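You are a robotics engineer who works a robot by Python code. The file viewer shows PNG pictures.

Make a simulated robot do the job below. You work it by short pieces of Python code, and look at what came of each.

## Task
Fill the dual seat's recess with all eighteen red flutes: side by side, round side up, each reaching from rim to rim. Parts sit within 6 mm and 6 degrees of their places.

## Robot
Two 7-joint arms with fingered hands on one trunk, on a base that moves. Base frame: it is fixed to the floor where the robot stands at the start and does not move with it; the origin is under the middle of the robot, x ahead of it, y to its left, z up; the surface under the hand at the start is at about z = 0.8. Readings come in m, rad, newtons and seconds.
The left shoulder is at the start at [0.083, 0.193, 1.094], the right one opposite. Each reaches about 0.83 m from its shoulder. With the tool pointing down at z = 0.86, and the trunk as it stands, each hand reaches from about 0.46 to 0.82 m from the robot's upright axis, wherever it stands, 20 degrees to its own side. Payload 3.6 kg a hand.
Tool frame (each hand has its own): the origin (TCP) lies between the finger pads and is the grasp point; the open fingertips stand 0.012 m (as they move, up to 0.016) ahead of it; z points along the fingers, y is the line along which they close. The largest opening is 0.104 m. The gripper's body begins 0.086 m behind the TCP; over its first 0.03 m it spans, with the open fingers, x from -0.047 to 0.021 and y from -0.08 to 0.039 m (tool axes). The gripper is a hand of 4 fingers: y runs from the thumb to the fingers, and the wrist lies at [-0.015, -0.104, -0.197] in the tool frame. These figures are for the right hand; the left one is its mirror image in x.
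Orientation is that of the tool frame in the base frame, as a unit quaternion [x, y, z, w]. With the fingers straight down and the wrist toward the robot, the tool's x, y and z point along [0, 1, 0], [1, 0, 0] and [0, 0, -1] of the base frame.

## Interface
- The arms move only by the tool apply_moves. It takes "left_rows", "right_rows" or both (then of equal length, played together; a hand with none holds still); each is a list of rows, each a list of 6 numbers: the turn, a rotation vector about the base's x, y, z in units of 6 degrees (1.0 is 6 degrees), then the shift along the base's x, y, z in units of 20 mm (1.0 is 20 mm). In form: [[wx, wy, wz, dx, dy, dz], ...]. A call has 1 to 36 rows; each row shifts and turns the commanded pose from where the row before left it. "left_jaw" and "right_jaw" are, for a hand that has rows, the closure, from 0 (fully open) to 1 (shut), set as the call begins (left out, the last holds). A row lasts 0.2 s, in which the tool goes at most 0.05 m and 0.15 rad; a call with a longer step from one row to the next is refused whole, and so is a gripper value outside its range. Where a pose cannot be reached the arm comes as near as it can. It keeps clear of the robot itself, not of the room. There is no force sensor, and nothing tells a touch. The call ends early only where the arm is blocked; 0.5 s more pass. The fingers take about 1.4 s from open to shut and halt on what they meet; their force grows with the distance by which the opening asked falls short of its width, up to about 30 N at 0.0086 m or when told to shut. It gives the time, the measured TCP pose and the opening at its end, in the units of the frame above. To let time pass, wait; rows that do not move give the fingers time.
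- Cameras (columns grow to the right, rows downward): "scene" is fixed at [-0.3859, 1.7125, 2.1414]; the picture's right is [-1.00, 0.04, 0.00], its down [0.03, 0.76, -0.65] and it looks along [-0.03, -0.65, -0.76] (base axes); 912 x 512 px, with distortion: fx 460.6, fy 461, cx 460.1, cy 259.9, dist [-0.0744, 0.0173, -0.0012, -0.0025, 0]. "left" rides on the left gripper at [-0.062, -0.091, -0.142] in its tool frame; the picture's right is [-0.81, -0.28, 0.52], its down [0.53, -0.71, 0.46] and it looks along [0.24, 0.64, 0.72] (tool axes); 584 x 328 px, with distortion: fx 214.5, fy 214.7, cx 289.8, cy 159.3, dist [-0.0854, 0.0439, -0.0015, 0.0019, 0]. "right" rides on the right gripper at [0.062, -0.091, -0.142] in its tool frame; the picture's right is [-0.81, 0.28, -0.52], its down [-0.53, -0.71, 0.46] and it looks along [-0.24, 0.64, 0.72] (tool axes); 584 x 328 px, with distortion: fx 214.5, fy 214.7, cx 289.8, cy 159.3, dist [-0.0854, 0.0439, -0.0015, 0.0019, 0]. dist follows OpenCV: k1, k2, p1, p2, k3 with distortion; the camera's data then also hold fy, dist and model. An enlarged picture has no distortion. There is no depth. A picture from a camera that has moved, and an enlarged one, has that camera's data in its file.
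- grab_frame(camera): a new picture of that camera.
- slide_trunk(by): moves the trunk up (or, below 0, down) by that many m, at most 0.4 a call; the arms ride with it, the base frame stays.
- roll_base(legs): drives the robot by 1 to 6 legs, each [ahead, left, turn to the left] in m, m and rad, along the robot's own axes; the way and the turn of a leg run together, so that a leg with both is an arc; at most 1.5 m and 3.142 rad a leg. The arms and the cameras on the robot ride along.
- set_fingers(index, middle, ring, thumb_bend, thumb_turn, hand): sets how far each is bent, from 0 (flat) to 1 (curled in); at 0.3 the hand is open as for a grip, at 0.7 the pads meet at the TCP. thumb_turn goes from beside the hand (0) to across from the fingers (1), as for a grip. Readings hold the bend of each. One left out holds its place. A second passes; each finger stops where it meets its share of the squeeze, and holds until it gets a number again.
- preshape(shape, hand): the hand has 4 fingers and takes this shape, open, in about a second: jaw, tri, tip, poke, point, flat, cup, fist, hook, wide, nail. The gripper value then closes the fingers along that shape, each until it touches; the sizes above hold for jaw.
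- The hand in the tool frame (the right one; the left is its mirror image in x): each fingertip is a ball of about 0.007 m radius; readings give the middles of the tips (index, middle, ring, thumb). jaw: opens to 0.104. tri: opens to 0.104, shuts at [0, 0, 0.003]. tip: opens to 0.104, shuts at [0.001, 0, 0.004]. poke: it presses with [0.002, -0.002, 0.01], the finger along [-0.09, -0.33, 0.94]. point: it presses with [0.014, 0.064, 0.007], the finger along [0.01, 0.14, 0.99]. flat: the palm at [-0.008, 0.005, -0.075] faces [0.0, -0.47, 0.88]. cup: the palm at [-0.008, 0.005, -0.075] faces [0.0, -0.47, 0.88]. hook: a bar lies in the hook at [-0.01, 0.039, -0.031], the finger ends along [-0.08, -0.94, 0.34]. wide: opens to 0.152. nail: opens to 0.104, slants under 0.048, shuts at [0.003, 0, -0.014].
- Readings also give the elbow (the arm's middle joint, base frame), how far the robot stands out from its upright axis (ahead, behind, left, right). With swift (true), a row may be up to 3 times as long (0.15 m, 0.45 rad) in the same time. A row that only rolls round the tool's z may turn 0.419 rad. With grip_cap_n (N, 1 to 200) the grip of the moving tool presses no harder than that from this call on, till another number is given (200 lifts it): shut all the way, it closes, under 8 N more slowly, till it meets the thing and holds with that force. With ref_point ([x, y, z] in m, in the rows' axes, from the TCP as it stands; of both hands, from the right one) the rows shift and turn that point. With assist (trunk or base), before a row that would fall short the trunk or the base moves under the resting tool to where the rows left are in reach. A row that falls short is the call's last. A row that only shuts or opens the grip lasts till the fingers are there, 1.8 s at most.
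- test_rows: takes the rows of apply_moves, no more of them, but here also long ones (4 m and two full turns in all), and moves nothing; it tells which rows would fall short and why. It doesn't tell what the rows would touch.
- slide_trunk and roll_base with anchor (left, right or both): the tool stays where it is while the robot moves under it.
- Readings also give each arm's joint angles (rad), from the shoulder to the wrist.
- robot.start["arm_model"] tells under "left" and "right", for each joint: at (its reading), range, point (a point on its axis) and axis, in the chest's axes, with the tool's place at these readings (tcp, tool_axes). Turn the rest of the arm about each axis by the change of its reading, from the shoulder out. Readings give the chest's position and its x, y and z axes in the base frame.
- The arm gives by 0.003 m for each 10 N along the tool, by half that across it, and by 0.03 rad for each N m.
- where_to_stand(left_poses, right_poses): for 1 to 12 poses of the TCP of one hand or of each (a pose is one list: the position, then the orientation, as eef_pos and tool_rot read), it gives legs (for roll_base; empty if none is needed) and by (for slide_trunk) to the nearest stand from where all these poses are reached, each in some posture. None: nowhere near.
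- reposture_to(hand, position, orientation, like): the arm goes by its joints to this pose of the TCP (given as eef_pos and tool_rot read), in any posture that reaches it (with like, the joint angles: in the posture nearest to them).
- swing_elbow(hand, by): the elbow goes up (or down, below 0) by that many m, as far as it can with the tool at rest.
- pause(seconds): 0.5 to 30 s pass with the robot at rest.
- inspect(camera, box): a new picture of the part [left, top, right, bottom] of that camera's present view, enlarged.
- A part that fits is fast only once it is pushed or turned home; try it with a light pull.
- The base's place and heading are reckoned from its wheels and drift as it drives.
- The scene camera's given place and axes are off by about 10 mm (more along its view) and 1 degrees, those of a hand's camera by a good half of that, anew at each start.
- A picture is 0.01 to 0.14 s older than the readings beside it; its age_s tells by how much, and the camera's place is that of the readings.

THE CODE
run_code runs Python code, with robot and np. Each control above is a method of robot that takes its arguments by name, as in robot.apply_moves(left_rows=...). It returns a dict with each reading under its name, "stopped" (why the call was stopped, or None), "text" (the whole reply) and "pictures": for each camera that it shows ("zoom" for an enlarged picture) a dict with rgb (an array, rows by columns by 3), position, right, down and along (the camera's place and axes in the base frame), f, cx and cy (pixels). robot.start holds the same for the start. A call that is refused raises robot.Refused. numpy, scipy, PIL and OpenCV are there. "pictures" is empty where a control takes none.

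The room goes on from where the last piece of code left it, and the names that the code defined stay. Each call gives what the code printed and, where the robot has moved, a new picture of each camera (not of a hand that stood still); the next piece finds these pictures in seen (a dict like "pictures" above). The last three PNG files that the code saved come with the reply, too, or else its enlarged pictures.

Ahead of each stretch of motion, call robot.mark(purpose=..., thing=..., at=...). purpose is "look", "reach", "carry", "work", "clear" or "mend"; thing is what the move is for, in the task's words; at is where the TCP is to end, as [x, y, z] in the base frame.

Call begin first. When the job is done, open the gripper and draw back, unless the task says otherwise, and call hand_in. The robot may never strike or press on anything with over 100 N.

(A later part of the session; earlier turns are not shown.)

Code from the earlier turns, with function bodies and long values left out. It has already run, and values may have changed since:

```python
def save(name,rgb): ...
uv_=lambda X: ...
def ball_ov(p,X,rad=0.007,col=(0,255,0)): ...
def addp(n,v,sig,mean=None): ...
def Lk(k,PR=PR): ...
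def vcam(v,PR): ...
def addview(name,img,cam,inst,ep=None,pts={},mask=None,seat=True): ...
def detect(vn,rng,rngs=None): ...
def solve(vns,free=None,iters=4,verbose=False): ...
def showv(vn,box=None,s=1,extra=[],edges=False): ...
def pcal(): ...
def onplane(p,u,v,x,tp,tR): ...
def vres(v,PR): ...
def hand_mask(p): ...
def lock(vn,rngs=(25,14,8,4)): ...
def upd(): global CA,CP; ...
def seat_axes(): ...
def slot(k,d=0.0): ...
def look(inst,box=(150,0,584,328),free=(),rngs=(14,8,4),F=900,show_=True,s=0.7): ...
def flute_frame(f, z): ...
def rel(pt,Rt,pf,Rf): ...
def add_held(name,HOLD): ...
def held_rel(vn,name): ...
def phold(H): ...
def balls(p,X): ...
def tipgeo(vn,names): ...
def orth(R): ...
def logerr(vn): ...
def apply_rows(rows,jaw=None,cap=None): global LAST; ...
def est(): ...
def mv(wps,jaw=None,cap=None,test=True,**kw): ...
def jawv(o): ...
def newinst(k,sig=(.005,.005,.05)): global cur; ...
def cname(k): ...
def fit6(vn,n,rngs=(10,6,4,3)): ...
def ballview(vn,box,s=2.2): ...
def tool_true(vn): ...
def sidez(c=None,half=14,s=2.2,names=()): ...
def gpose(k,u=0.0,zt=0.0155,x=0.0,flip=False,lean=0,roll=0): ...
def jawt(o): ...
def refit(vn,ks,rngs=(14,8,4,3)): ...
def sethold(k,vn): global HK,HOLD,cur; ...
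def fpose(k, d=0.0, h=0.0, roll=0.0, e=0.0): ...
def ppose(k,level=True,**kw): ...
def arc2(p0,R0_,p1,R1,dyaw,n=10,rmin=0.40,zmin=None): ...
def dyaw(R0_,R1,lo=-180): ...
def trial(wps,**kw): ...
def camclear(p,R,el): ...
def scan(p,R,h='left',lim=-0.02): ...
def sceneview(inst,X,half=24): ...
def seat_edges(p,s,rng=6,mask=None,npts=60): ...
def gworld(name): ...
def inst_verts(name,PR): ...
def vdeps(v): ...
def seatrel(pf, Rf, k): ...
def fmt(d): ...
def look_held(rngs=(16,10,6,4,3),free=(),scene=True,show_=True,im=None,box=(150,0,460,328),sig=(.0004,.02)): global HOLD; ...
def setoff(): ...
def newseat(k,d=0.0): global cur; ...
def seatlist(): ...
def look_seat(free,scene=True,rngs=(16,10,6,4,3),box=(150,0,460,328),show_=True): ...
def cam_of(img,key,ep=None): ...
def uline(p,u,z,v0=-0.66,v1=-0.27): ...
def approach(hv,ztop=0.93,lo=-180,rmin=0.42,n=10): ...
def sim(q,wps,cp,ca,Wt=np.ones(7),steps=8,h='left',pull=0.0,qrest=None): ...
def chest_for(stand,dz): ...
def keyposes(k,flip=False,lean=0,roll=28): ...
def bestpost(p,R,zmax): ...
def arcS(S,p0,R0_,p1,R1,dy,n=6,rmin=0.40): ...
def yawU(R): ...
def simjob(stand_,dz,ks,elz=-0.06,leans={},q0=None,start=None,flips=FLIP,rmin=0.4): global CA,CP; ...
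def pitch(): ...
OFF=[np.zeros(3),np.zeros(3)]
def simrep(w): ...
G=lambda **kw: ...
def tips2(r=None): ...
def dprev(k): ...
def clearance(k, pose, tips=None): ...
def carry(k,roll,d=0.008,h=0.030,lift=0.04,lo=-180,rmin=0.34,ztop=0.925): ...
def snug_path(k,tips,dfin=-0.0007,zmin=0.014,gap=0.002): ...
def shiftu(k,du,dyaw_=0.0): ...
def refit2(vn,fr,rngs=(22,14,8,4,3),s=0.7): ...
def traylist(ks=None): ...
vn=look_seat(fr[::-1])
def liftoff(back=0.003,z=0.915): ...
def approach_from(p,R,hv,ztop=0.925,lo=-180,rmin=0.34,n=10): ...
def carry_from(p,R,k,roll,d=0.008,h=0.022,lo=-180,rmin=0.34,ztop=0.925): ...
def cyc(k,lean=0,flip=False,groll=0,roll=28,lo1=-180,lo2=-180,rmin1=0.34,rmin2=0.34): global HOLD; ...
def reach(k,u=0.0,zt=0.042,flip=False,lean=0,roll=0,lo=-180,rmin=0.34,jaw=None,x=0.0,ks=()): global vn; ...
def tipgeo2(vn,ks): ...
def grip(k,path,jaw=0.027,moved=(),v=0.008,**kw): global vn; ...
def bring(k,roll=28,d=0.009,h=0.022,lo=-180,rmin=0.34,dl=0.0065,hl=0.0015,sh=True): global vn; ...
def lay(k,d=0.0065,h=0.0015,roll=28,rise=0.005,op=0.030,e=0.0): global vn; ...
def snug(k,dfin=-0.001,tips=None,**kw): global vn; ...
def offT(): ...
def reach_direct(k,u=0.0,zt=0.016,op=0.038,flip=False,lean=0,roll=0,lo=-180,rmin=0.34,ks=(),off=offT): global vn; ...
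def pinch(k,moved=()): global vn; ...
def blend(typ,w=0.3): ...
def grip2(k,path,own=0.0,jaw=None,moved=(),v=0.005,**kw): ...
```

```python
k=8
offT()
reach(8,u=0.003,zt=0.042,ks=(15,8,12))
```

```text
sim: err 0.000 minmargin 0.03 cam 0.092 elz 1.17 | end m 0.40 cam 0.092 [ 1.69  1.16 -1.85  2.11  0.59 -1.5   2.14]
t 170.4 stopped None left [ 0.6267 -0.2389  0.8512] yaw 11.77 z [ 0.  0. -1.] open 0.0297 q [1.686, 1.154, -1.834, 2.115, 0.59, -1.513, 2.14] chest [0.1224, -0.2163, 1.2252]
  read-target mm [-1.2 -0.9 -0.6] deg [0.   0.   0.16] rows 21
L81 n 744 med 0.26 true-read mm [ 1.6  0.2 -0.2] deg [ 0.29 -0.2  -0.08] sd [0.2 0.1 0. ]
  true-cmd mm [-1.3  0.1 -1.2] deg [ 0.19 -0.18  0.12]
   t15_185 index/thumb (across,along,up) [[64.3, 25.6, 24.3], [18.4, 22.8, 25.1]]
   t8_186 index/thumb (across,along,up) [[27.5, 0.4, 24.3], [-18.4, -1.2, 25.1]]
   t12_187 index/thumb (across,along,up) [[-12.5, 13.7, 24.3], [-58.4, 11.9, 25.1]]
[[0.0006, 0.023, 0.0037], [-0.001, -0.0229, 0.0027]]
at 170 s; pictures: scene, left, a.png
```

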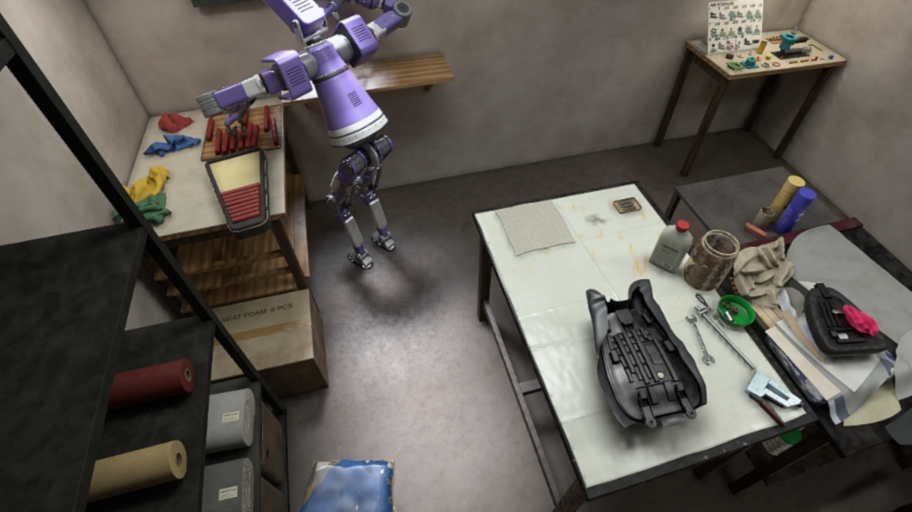

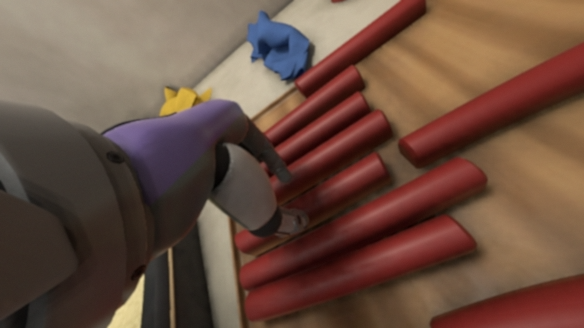

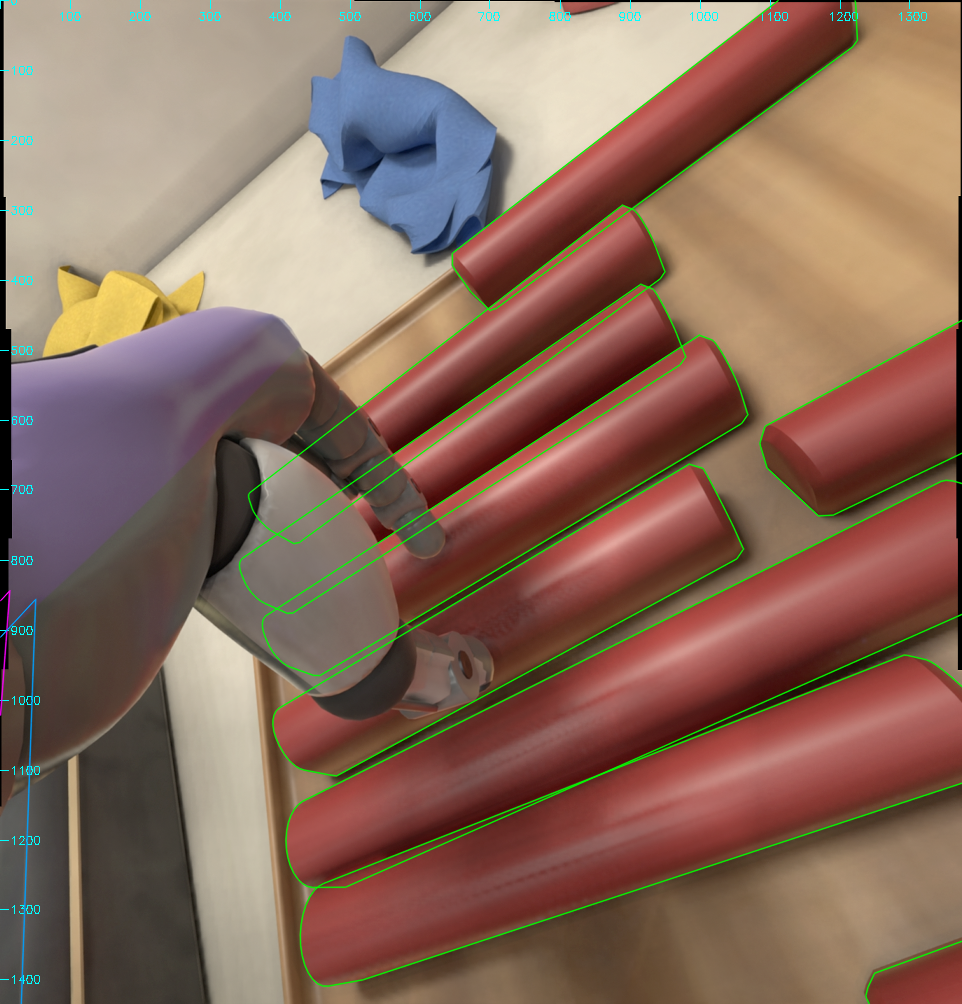

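```python
blend([-1.5,0.6,-0.6],0.5)
grip2(8,[(2.3,29.5),(7,27.5),(13,26),(9,21),(7.8,15.8)],own=9,moved=[(15,0,0),(12,12,-1),(13,2,0)],v=[0.008,0.004,0.005,0.005,0.005])
```

```text
t 172.3 stopped None left [ 0.6323 -0.2362  0.8259] yaw 11.61 z [-0.004 -0.002 -1.   ] open 0.0297 q [1.642, 1.129, -1.869, 2.047, 0.548, -1.44, 2.166] chest [0.1207, -0.215, 1.2281]
  read-target mm [-0.3  0.8  0.3] deg [-0.11  0.23  0.  ] rows 8
t 173.2 stopped None left [ 0.6324 -0.2363  0.8261] yaw 11.61 z [-0.004 -0.005 -1.   ] open 0.0208 q [1.644, 1.131, -1.868, 2.047, 0.55, -1.44, 2.166] chest [0.1207, -0.215, 1.2281]
[[-0.0016, 0.0179, 0.0043], [-0.0004, -0.0187, 0.003]]
L82 n 684 med 0.23 true-read mm [0.5 0.4 0. ] deg [ 0.17 -0.15 -0.04] sd [0.2 0.1 0. ]
  true-cmd mm [-1.   1.5 -0.4] deg [ 0.1  -0.11  0.09]
   t15_190 index/thumb (across,along,up) [[64.3, 25.3, -1.2], [27.7, 25.6, 0.1]]
   t12_191 index/thumb (across,along,up) [[-25.7, 13.1, -1.2], [-62.4, 13.9, 0.1]]
   t13_192 index/thumb (across,along,up) [[-51.5, 6.9, -1.2], [-88.1, 7.8, 0.1]]
   t8_193 index/thumb (across,along,up) [[19.7, 1.2, -1.2], [-16.9, 1.6, 0.1]]
8:(0.5700,-0.3619,10.4) 12:(0.6153,-0.3745,11.0) 13:(0.6411,-0.3687,11.0) 15:(0.5248,-0.3847,10.1)
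at 173 s; pictures: scene, left, a.png
```

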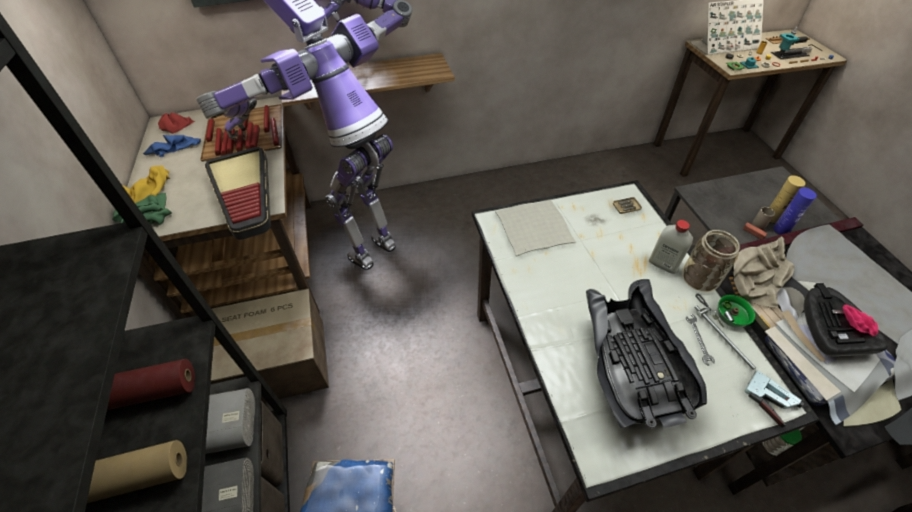

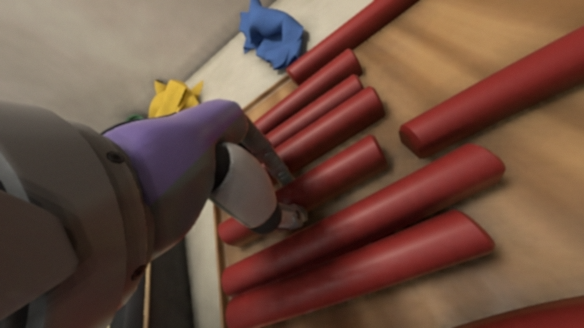

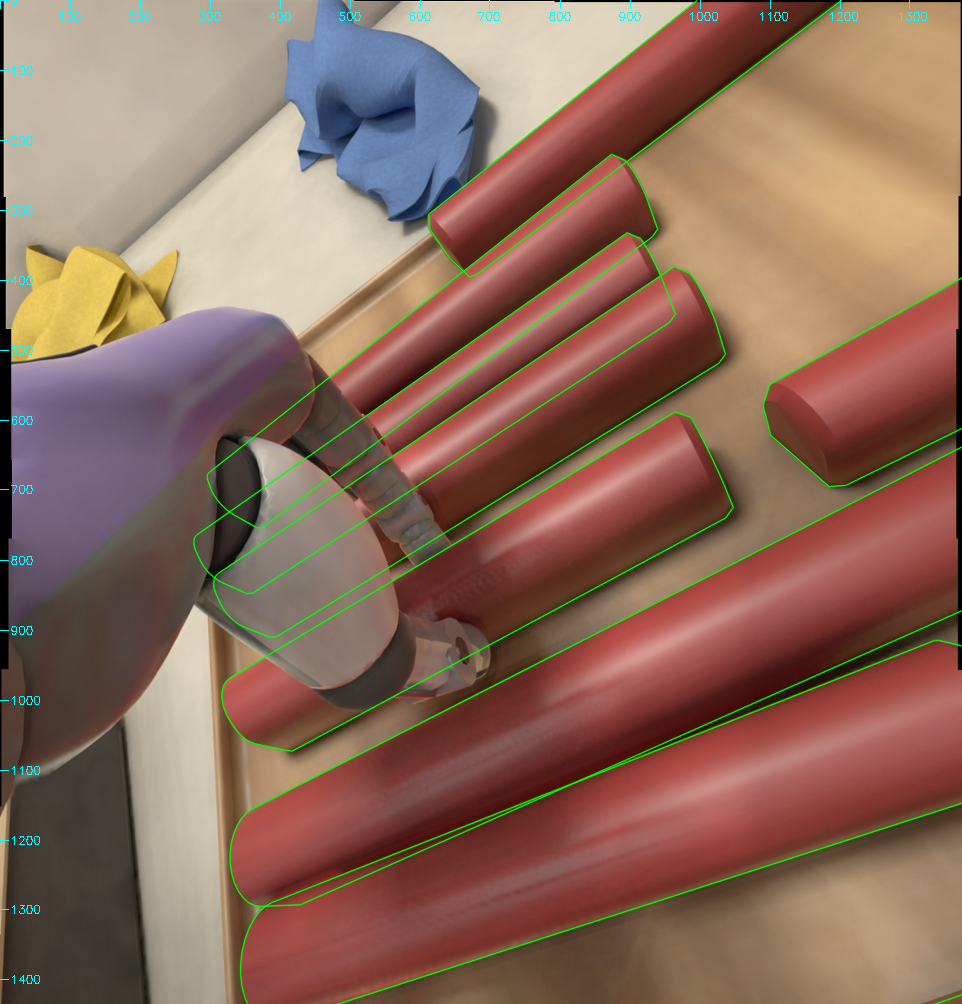

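```python
blend([-0.5,0.3,-0.7],0.0)
bring(8,d=0.008,dl=0.006)
```

```text
hold axis centre mm [-2.4 -1.8  3.6] across [-0.02   1.    -0.002] along [ 1.     0.02  -0.001] up [-0.001 -0.002 -1.   ]
sim: err 0.000 minmargin 0.15 cam 0.076 elz 1.20 | end m 0.18 cam 0.080 [ 1.8   2.38 -1.9   1.99  1.63 -1.   -0.89]
t 177.6 stopped None left [0.5109 0.1611 0.8944] yaw -67.10 z [-0.179  0.437 -0.882] open 0.0197 q [1.785, 2.386, -1.892, 1.991, 1.648, -0.995, -0.895] chest [0.1213, -0.2154, 1.2265]
  read-target mm [-2.6  0.2 -0.5] deg [-0.01  0.24 -0.06] rows 20
L83 n,med [(658, 0.44), (324, 0.32)] sd [0.2 0.1 0. ]
  true-cmd mm [-0.7  0.9 -2. ] deg [-0.29 -0.11 -0.12]
hold axis centre mm [-1.7 -1.5  3.7] across [-0.023  0.999  0.023] along [ 1.     0.024 -0.004] up [-0.004  0.023 -1.   ]
  in seat: d=7.2 h=20.5 e=0.7 roll=29.2 pitch=-0.1 yaw=-0.4
[[30.7 11.9  4.9 39.1]
 [ 0.  29.2 21.2 10.2]]
at 178 s; pictures: scene, left, a.png
```

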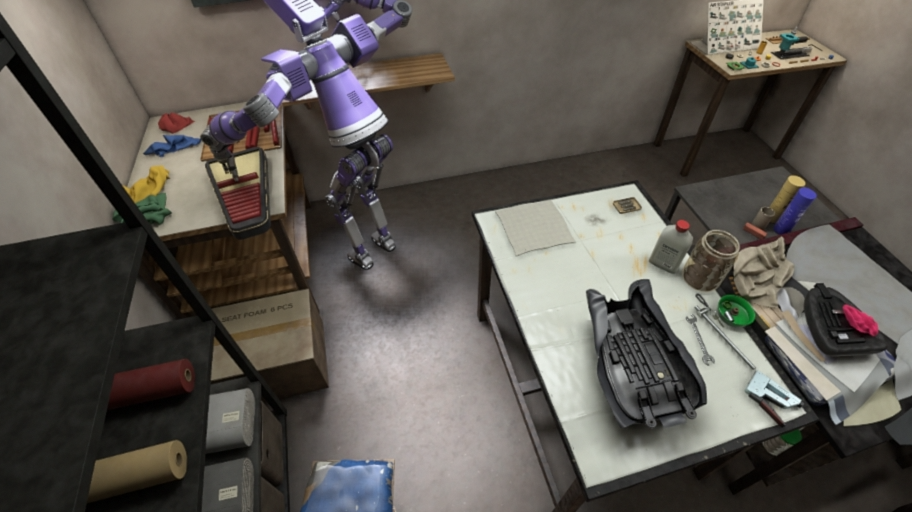

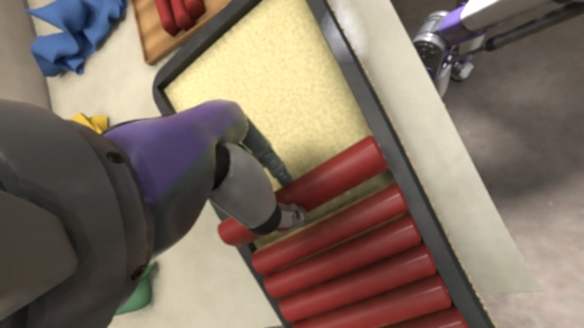

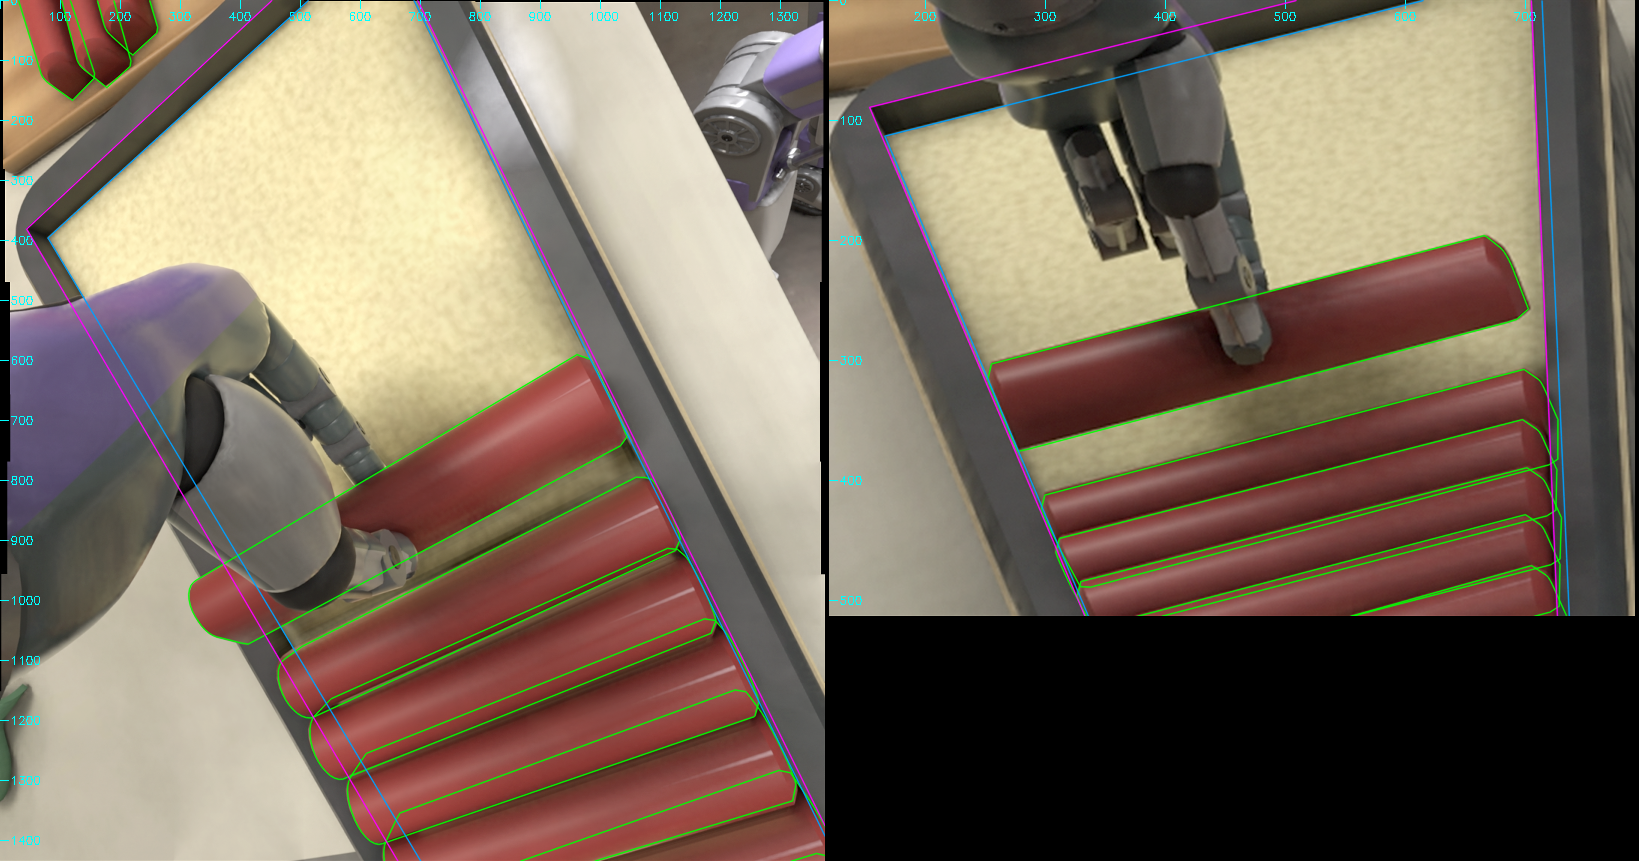

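```python
blend([-0.2,0.3,-0.9],0.4)
lay(8,d=0.006,h=0.002,rise=0.005)
```

```text
t 178.8 stopped None left [0.51   0.1629 0.8756] yaw -66.48 z [-0.173  0.423 -0.89 ] open 0.0197 q [1.81, 2.375, -1.965, 1.967, 1.632, -0.934, -0.908] chest [0.1213, -0.2155, 1.2265]
  read-target mm [-2.   0.1  0.5] deg [0.5 0.1 0.2] rows 4
t 179.7 stopped None left [0.5097 0.1625 0.8804] yaw -66.48 z [-0.173  0.423 -0.89 ] open 0.0255 q [1.801, 2.382, -1.946, 1.974, 1.641, -0.946, -0.909] chest [0.1212, -0.2155, 1.2265]
  read-target mm [-2.3 -0.3  0.3] deg [0.5 0.1 0.2] rows 2
L85 n,med [(631, 0.3), (326, 0.24)]
  true-cmd mm [-0.7  0.5 -2.4] deg [-0.02 -0.26 -0.07]
0:(d-0.8 e-0.4 y-0.7) 1:(d-1.2 e0.3 y-0.1) 2:(d-1.8 e0.7 y0.1) 3:(d-2.3 e0.0 y0.1) 4:(d0.2 e1.5 y-1.3) 5:(d-1.0 e0.6 y-1.7) 6:(d-1.4 e1.4 y-1.4) 7:(d-1.6 e0.1 y-0.7) 8:(d6.6 e-0.3 y0.7)
[[36.4, 14.5, 7.5, 44.7], [-4.9, 36.7, 28.7, 10.2]]
at 180 s; pictures: scene, left, a.png
```

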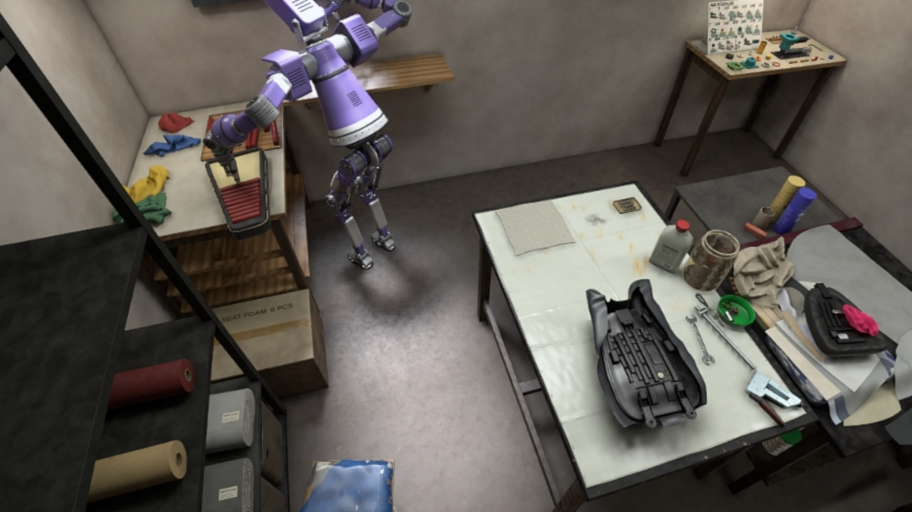

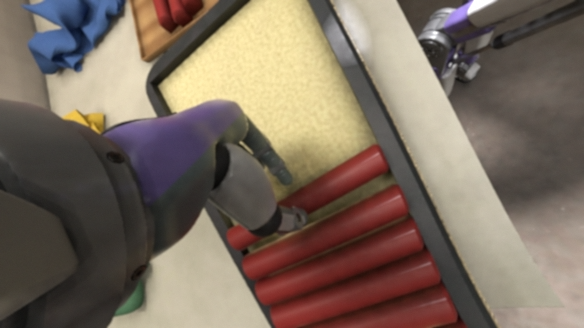

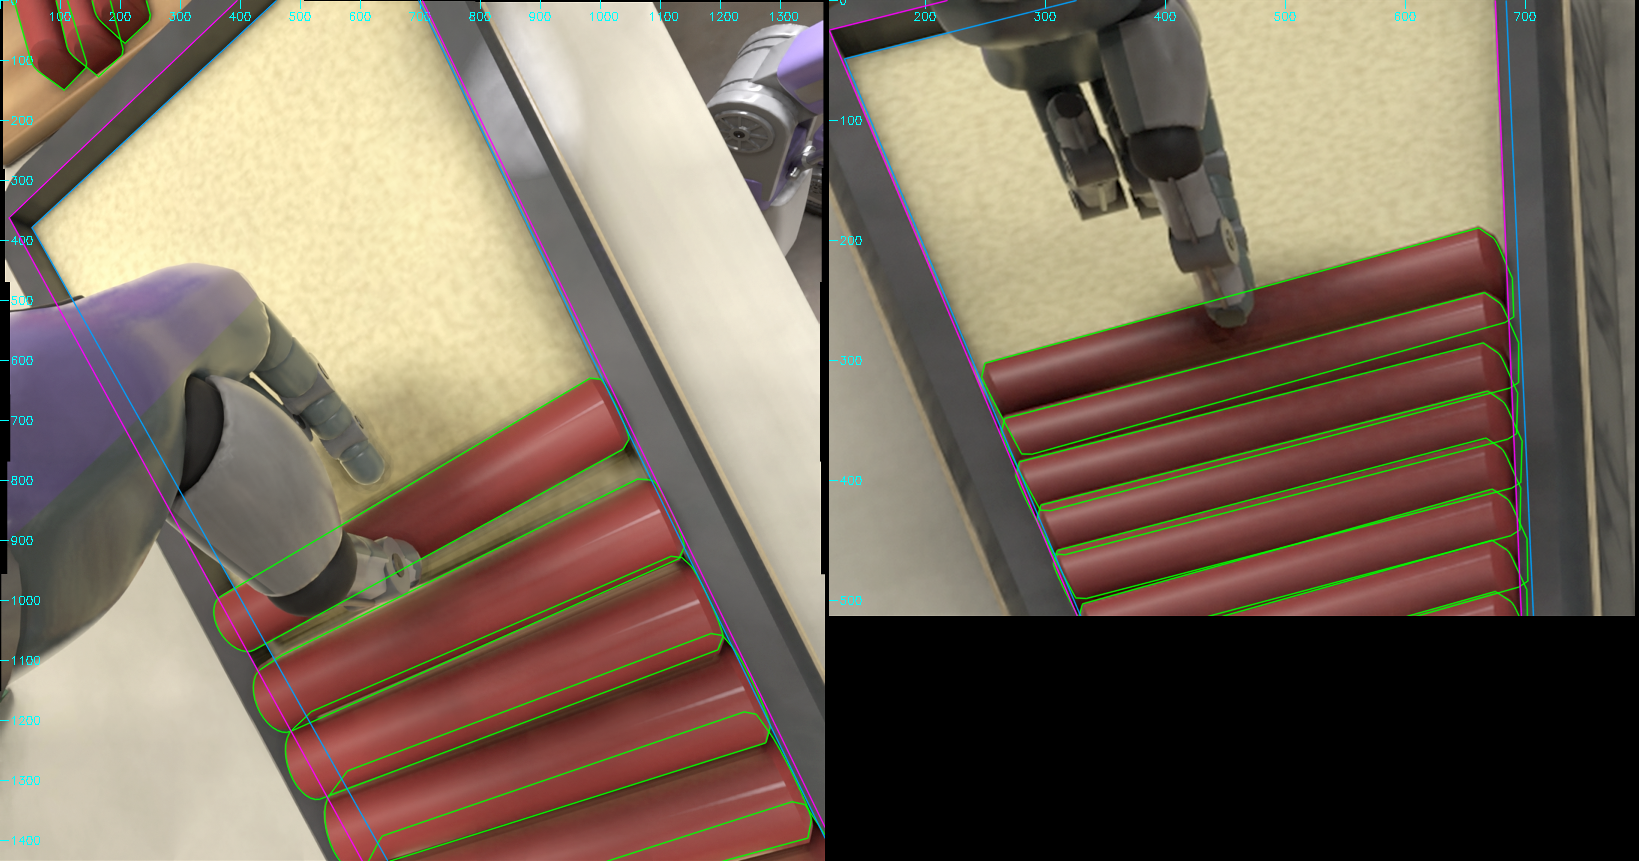

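```python
snug(8,dfin=-0.0015)
w1,w2=cyc(9)
```

```text
snug shift 18.6 dz 1.6 [[17.9, 16.1, 9.1, 26.1], [-23.4, 38.3, 30.3, 2.0]]
t 181.1 stopped None left [0.5028 0.1801 0.8812] yaw -66.48 z [-0.173  0.423 -0.89 ] open 0.0334 q [1.817, 2.421, -1.95, 1.944, 1.662, -0.965, -0.983] chest [0.1212, -0.2154, 1.2266]
  read-target mm [-1.1  0.5  0.5] deg [0.23 0.25 0.15] rows 5
L87 n,med [(607, 0.25), (335, 0.23)]
  true-cmd mm [ 0.2  0.8 -2.8] deg [ 0.01 -0.3  -0.07]
0:(d-0.8 e-0.4 y-0.7) 1:(d-1.2 e0.3 y-0.1) 2:(d-1.8 e0.7 y0.1) 3:(d-2.3 e0.0 y0.1) 4:(d0.2 e1.5 y-1.3) 5:(d-1.0 e0.6 y-1.7) 6:(d-1.9 e1.4 y-2.3) 7:(d-1.3 e0.2 y-1.2) 8:(d-1.7 e0.1 y-1.0)
[[18.5, 15.4, 8.4, 26.4], [-22.2, 36.9, 28.9, 0.9]]
9 0 reach err 0.000 minmargin 0.12 cam 0.077 elz 1.13 | end m 0.57 cam 0.092 [ 1.68  0.58 -1.76  1.47  0.72 -1.44  2.01]
9 0 carry err 0.000 minmargin 0.19 cam 0.077 elz 1.18 | end m 0.20 cam 0.081 [ 1.82  2.36 -1.94  1.98  1.62 -0.98 -0.89]
at 181 s; pictures: scene, left, a.png
```

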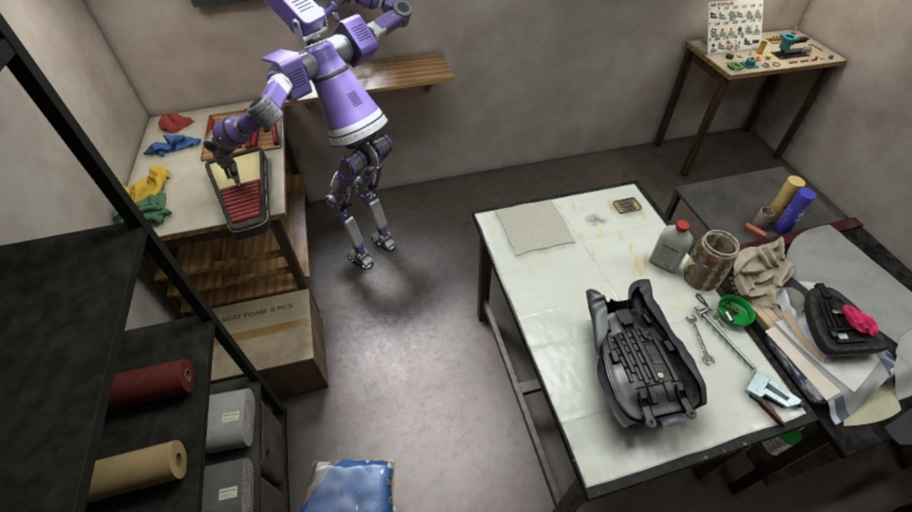

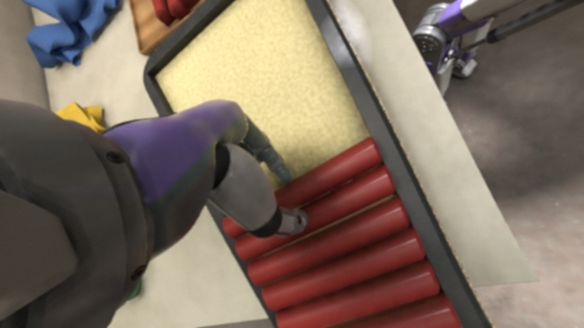

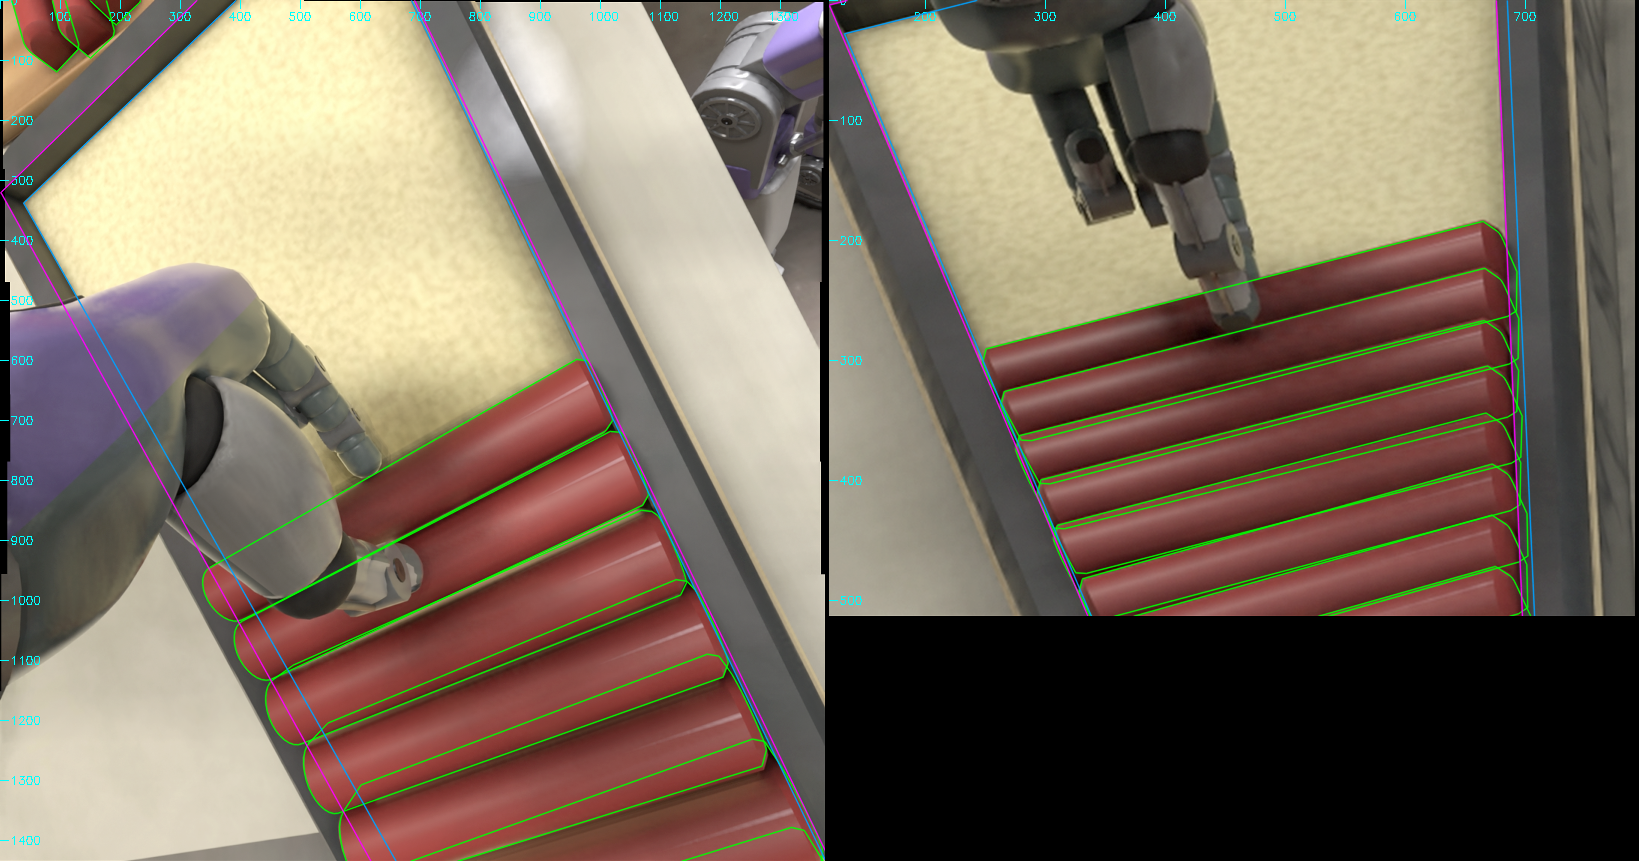

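```python
print(seat_axes())
k=9
reach_direct(9,ks=(9,))
```

```text
(array([-0.37083207,  0.92869994,  0.        ]), array([0.92869994, 0.37083207, 0.        ]))
sim: err 0.000 minmargin 0.11 cam 0.077 elz 1.13 | end m 0.57 cam 0.092 [ 1.68  0.58 -1.76  1.47  0.72 -1.44  2.01]
t 186.1 stopped None left [ 0.6556 -0.4243  0.8269] yaw 8.44 z [-0.004  0.001 -1.   ] open 0.0407 q [1.676, 0.583, -1.747, 1.473, 0.719, -1.442, 2.004] chest [0.1212, -0.2155, 1.2264]
  read-target mm [-1.   0.6  1.1] deg [ 0.06  0.25 -0.17] rows 23
L89 n 309 med 0.4 true-read mm [0.4 0.6 0.1] deg [-0.48 -0.01 -0.26] sd [0.3 0.2 0.1]
  true-cmd mm [-2.3  2.   0.8] deg [-0.33  0.21 -0.39]
   t9_203 index/thumb (across,along,up) [[28.0, 1.0, 0.4], [-27.8, 2.3, 0.8]]
[[-0.0007, 0.0272, 0.0035], [0.0002, -0.0286, 0.0033]]
at 186 s; pictures: scene, left, a.png
```

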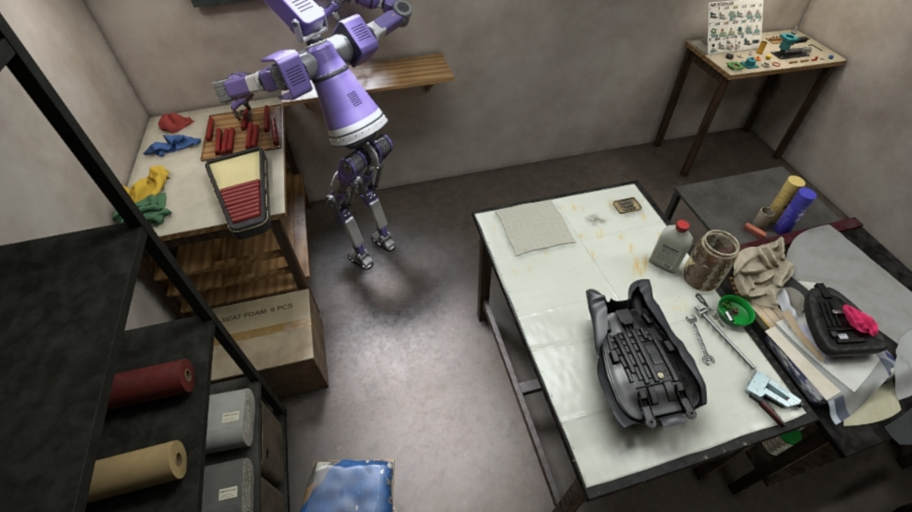

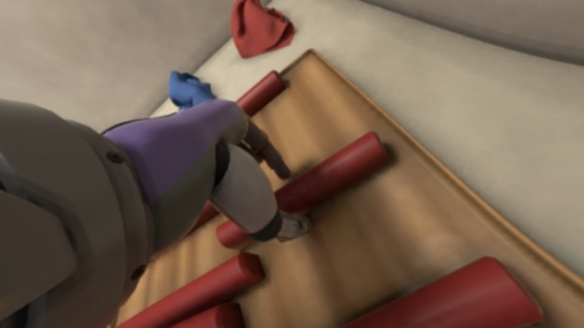

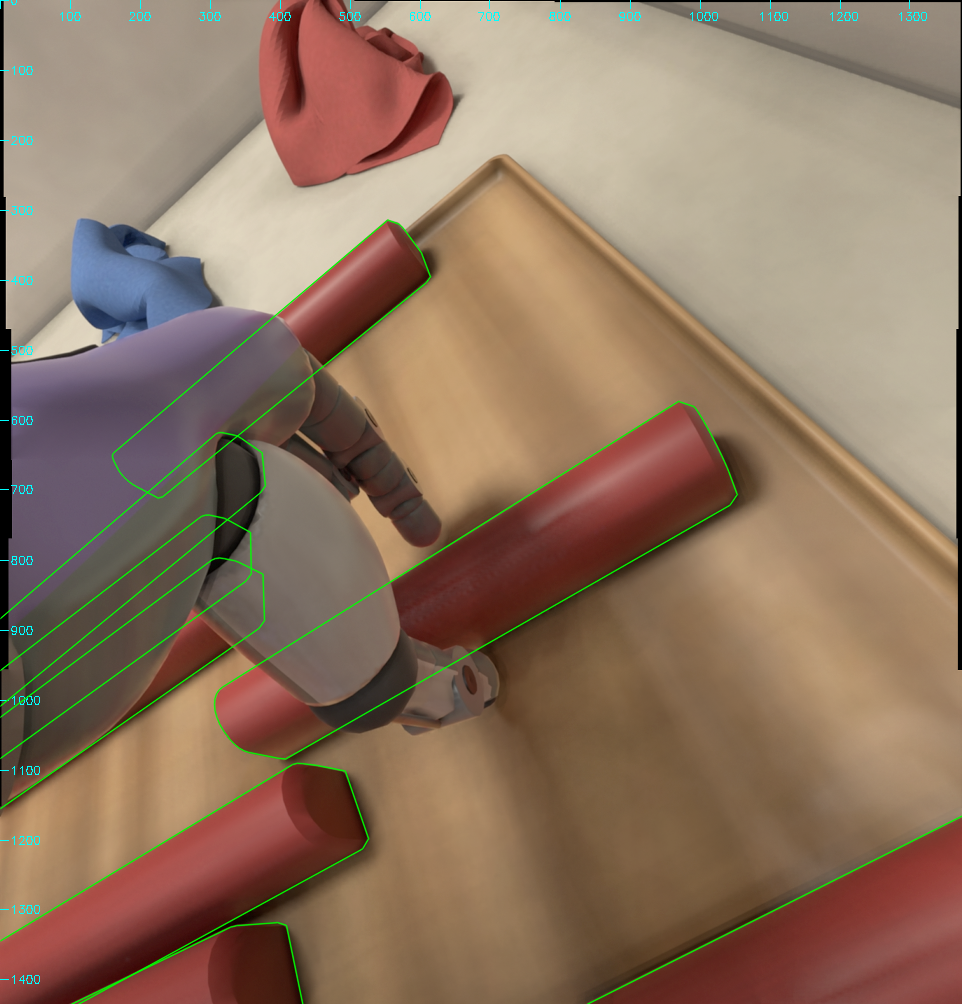

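```python
pinch(9)
save('b.png',showv(vn,s=0.5))
OFF[0]=np.array([-0.5,0.5,-2.0])/1000; OFF[1]=np.radians([-0.1,-0.2,-0.05])
bring(9,d=0.008,dl=0.006)
```

```text
t 187.8 stopped None left [ 0.6556 -0.4239  0.827 ] yaw 8.44 z [-0.004  0.001 -1.   ] open 0.0221 q [1.676, 0.585, -1.747, 1.475, 0.719, -1.443, 2.005] chest [0.1211, -0.2155, 1.2264]
[[-0.0002, 0.0164, 0.0044], [0.0004, -0.0176, 0.0035]]
L90 n 311 med 0.31 true-read mm [ 0.3 -0.1 -0.3] deg [ 0.02 -0.02 -0.11] sd [0.5 0.2 0.1]
  true-cmd mm [-2.4  1.7  0.5] deg [ 0.17  0.2  -0.25]
   t9_205 index/thumb (across,along,up) [[17.6, 2.1, -0.8], [-16.4, 2.4, 0.2]]
9:(0.5548,-0.5504,7.9)
hold axis centre mm [-2.1 -1.2  4.2] across [-0.008  1.    -0.004] along [1.    0.008 0.002] up [ 0.002 -0.004 -1.   ]
sim: err 0.000 minmargin 0.19 cam 0.078 elz 1.18 | end m 0.23 cam 0.081 [ 1.79  2.34 -1.87  2.03  1.61 -1.01 -0.8 ]
t 192.4 stopped None left [0.5224 0.136  0.8988] yaw -67.73 z [-0.169  0.443 -0.88 ] open 0.0222 q [1.796, 2.344, -1.868, 2.04, 1.604, -1.016, -0.796] chest [0.1204, -0.2163, 1.2252]
  read-target mm [-0.3 -0.9  3.1] deg [ 0.17 -0.18 -0.16] rows 21
L91 n,med [(669, 0.34), (346, 0.21)] sd [0.2 0.1 0. ]
  true-cmd mm [ 0.5 -0.2 -0.5] deg [-0.39 -0.13 -0.22]
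hold axis centre mm [-2.  -1.   4.4] across [0.003 1.    0.01 ] along [ 1.    -0.003 -0.006] up [-0.006  0.01  -1.   ]
  in seat: d=9.0 h=23.2 e=1.1 roll=28.6 pitch=0.8 yaw=0.1
[[30.2 13.2  6.2 38.7]
 [ 1.4 31.4 23.4 12.4]]
at 192 s; pictures: scene, left, b.png, a.png
```

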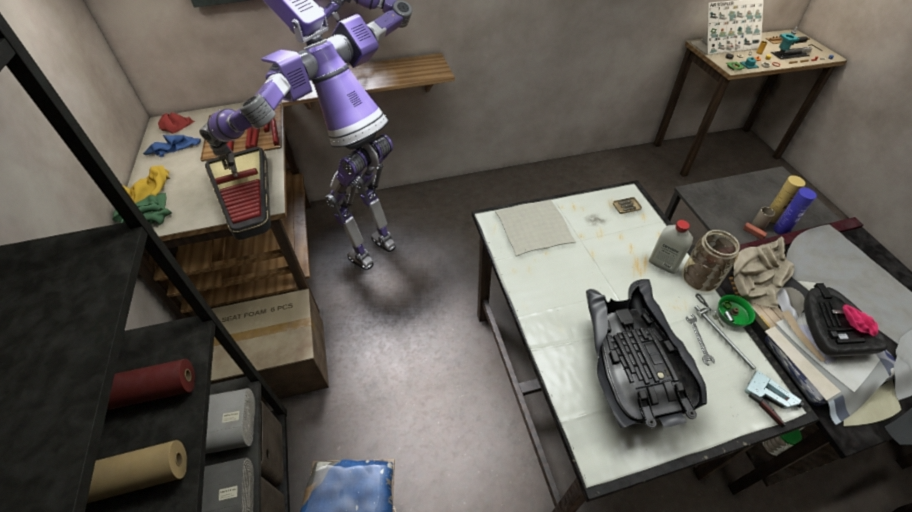

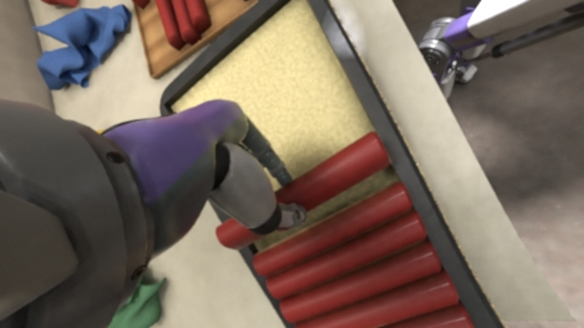

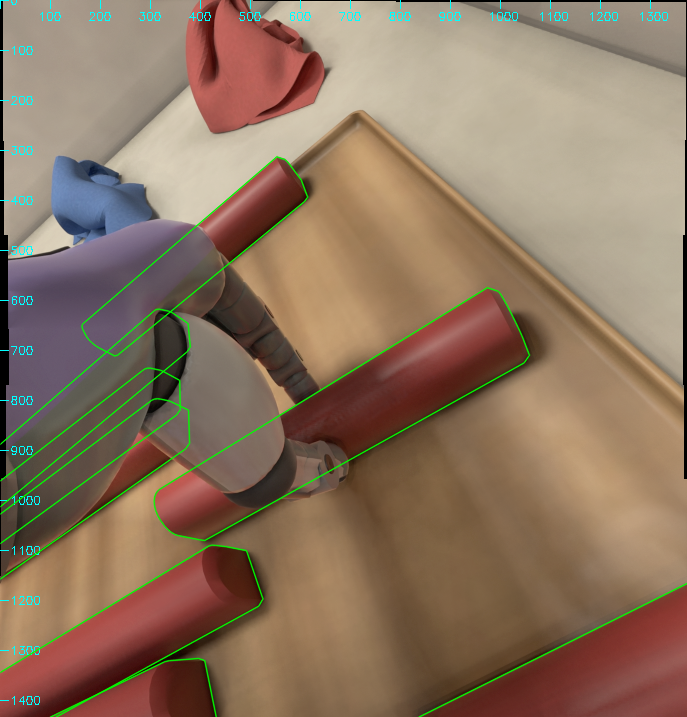

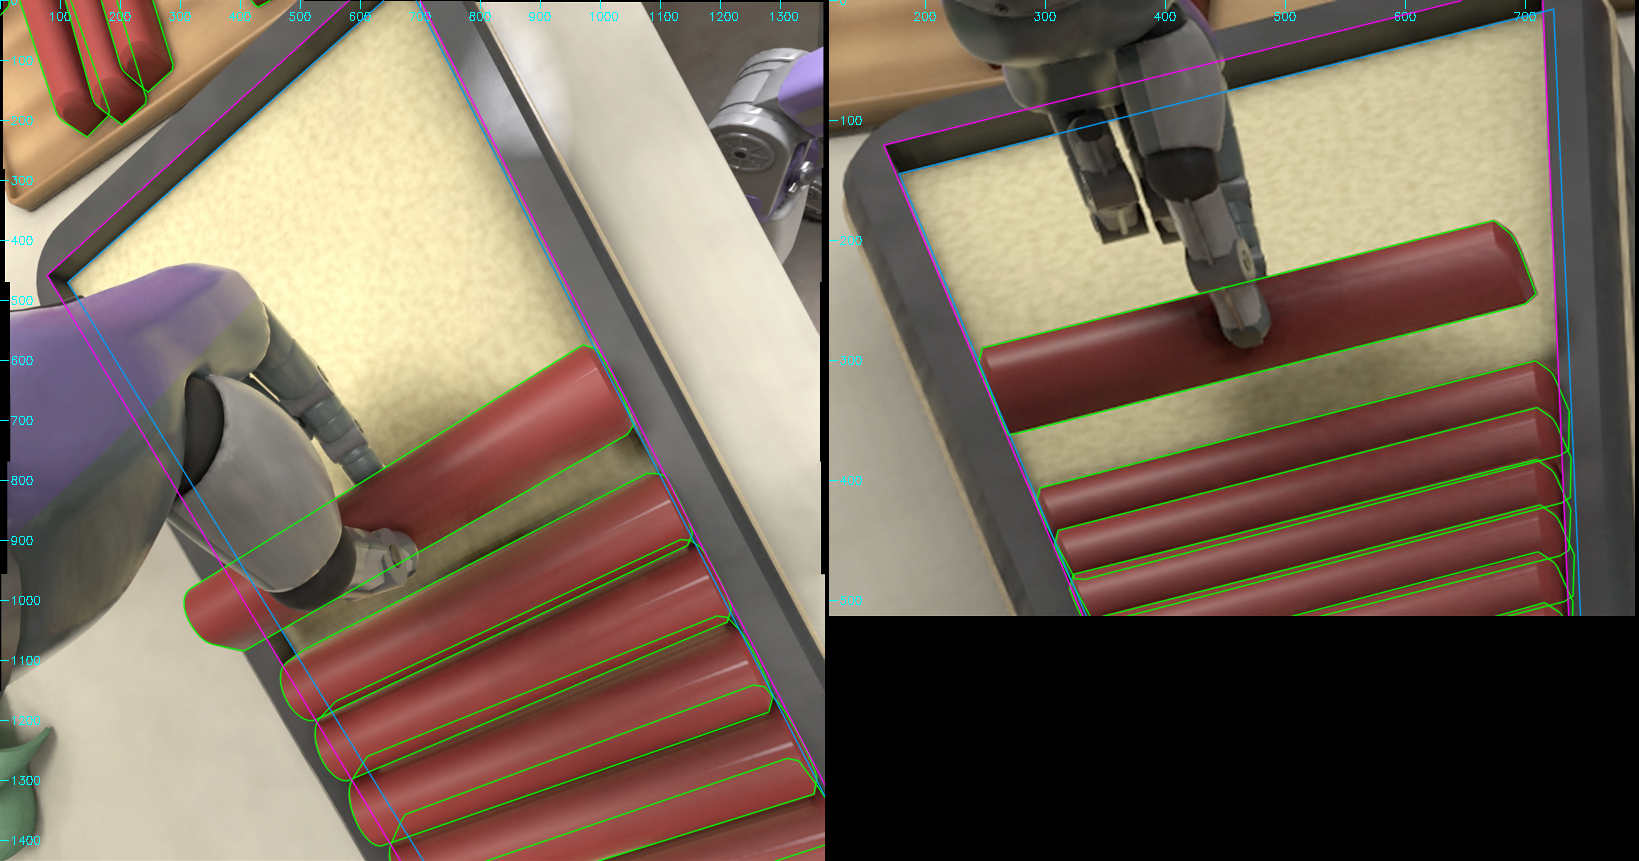

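```python
blend([-0.2,0.4,-1.8],0.4)
lay(9,d=0.0055,h=0.0015,rise=0.004)
```

```text
t 193.5 stopped None left [0.5202 0.1385 0.8769] yaw -67.97 z [-0.182  0.435 -0.882] open 0.0222 q [1.834, 2.321, -1.953, 2.0, 1.581, -0.979, -0.812] chest [0.1198, -0.2149, 1.2275]
  read-target mm [-1.5 -0.8  1.4] deg [0.71 0.16 0.39] rows 4
t 194.4 stopped None left [0.5188 0.1398 0.8802] yaw -67.97 z [-0.182  0.435 -0.882] open 0.028 q [1.829, 2.328, -1.937, 2.004, 1.59, -0.988, -0.817] chest [0.1196, -0.2149, 1.2275]
  read-target mm [-2.9  0.5  0.7] deg [0.71 0.16 0.39] rows 2
L93 n,med [(656, 0.27), (351, 0.19)]
  true-cmd mm [-0.4  0.4 -0.9] deg [-0.06 -0.1  -0.02]
0:(d-0.8 e-0.4 y-0.7) 1:(d-1.2 e0.3 y-0.1) 2:(d-1.8 e0.7 y0.1) 3:(d-2.3 e0.0 y0.1) 4:(d0.2 e1.5 y-1.3) 5:(d-1.0 e0.6 y-1.7) 6:(d-1.9 e1.4 y-2.3) 7:(d-1.3 e0.2 y-1.2) 8:(d-1.7 e0.1 y-1.0) 9:(d7.6 e0.3 y-1.2)
[[35.3, 15.0, 8.0, 43.6], [-5.7, 37.8, 29.8, 10.4]]
at 194 s; pictures: scene, left, a.png
```

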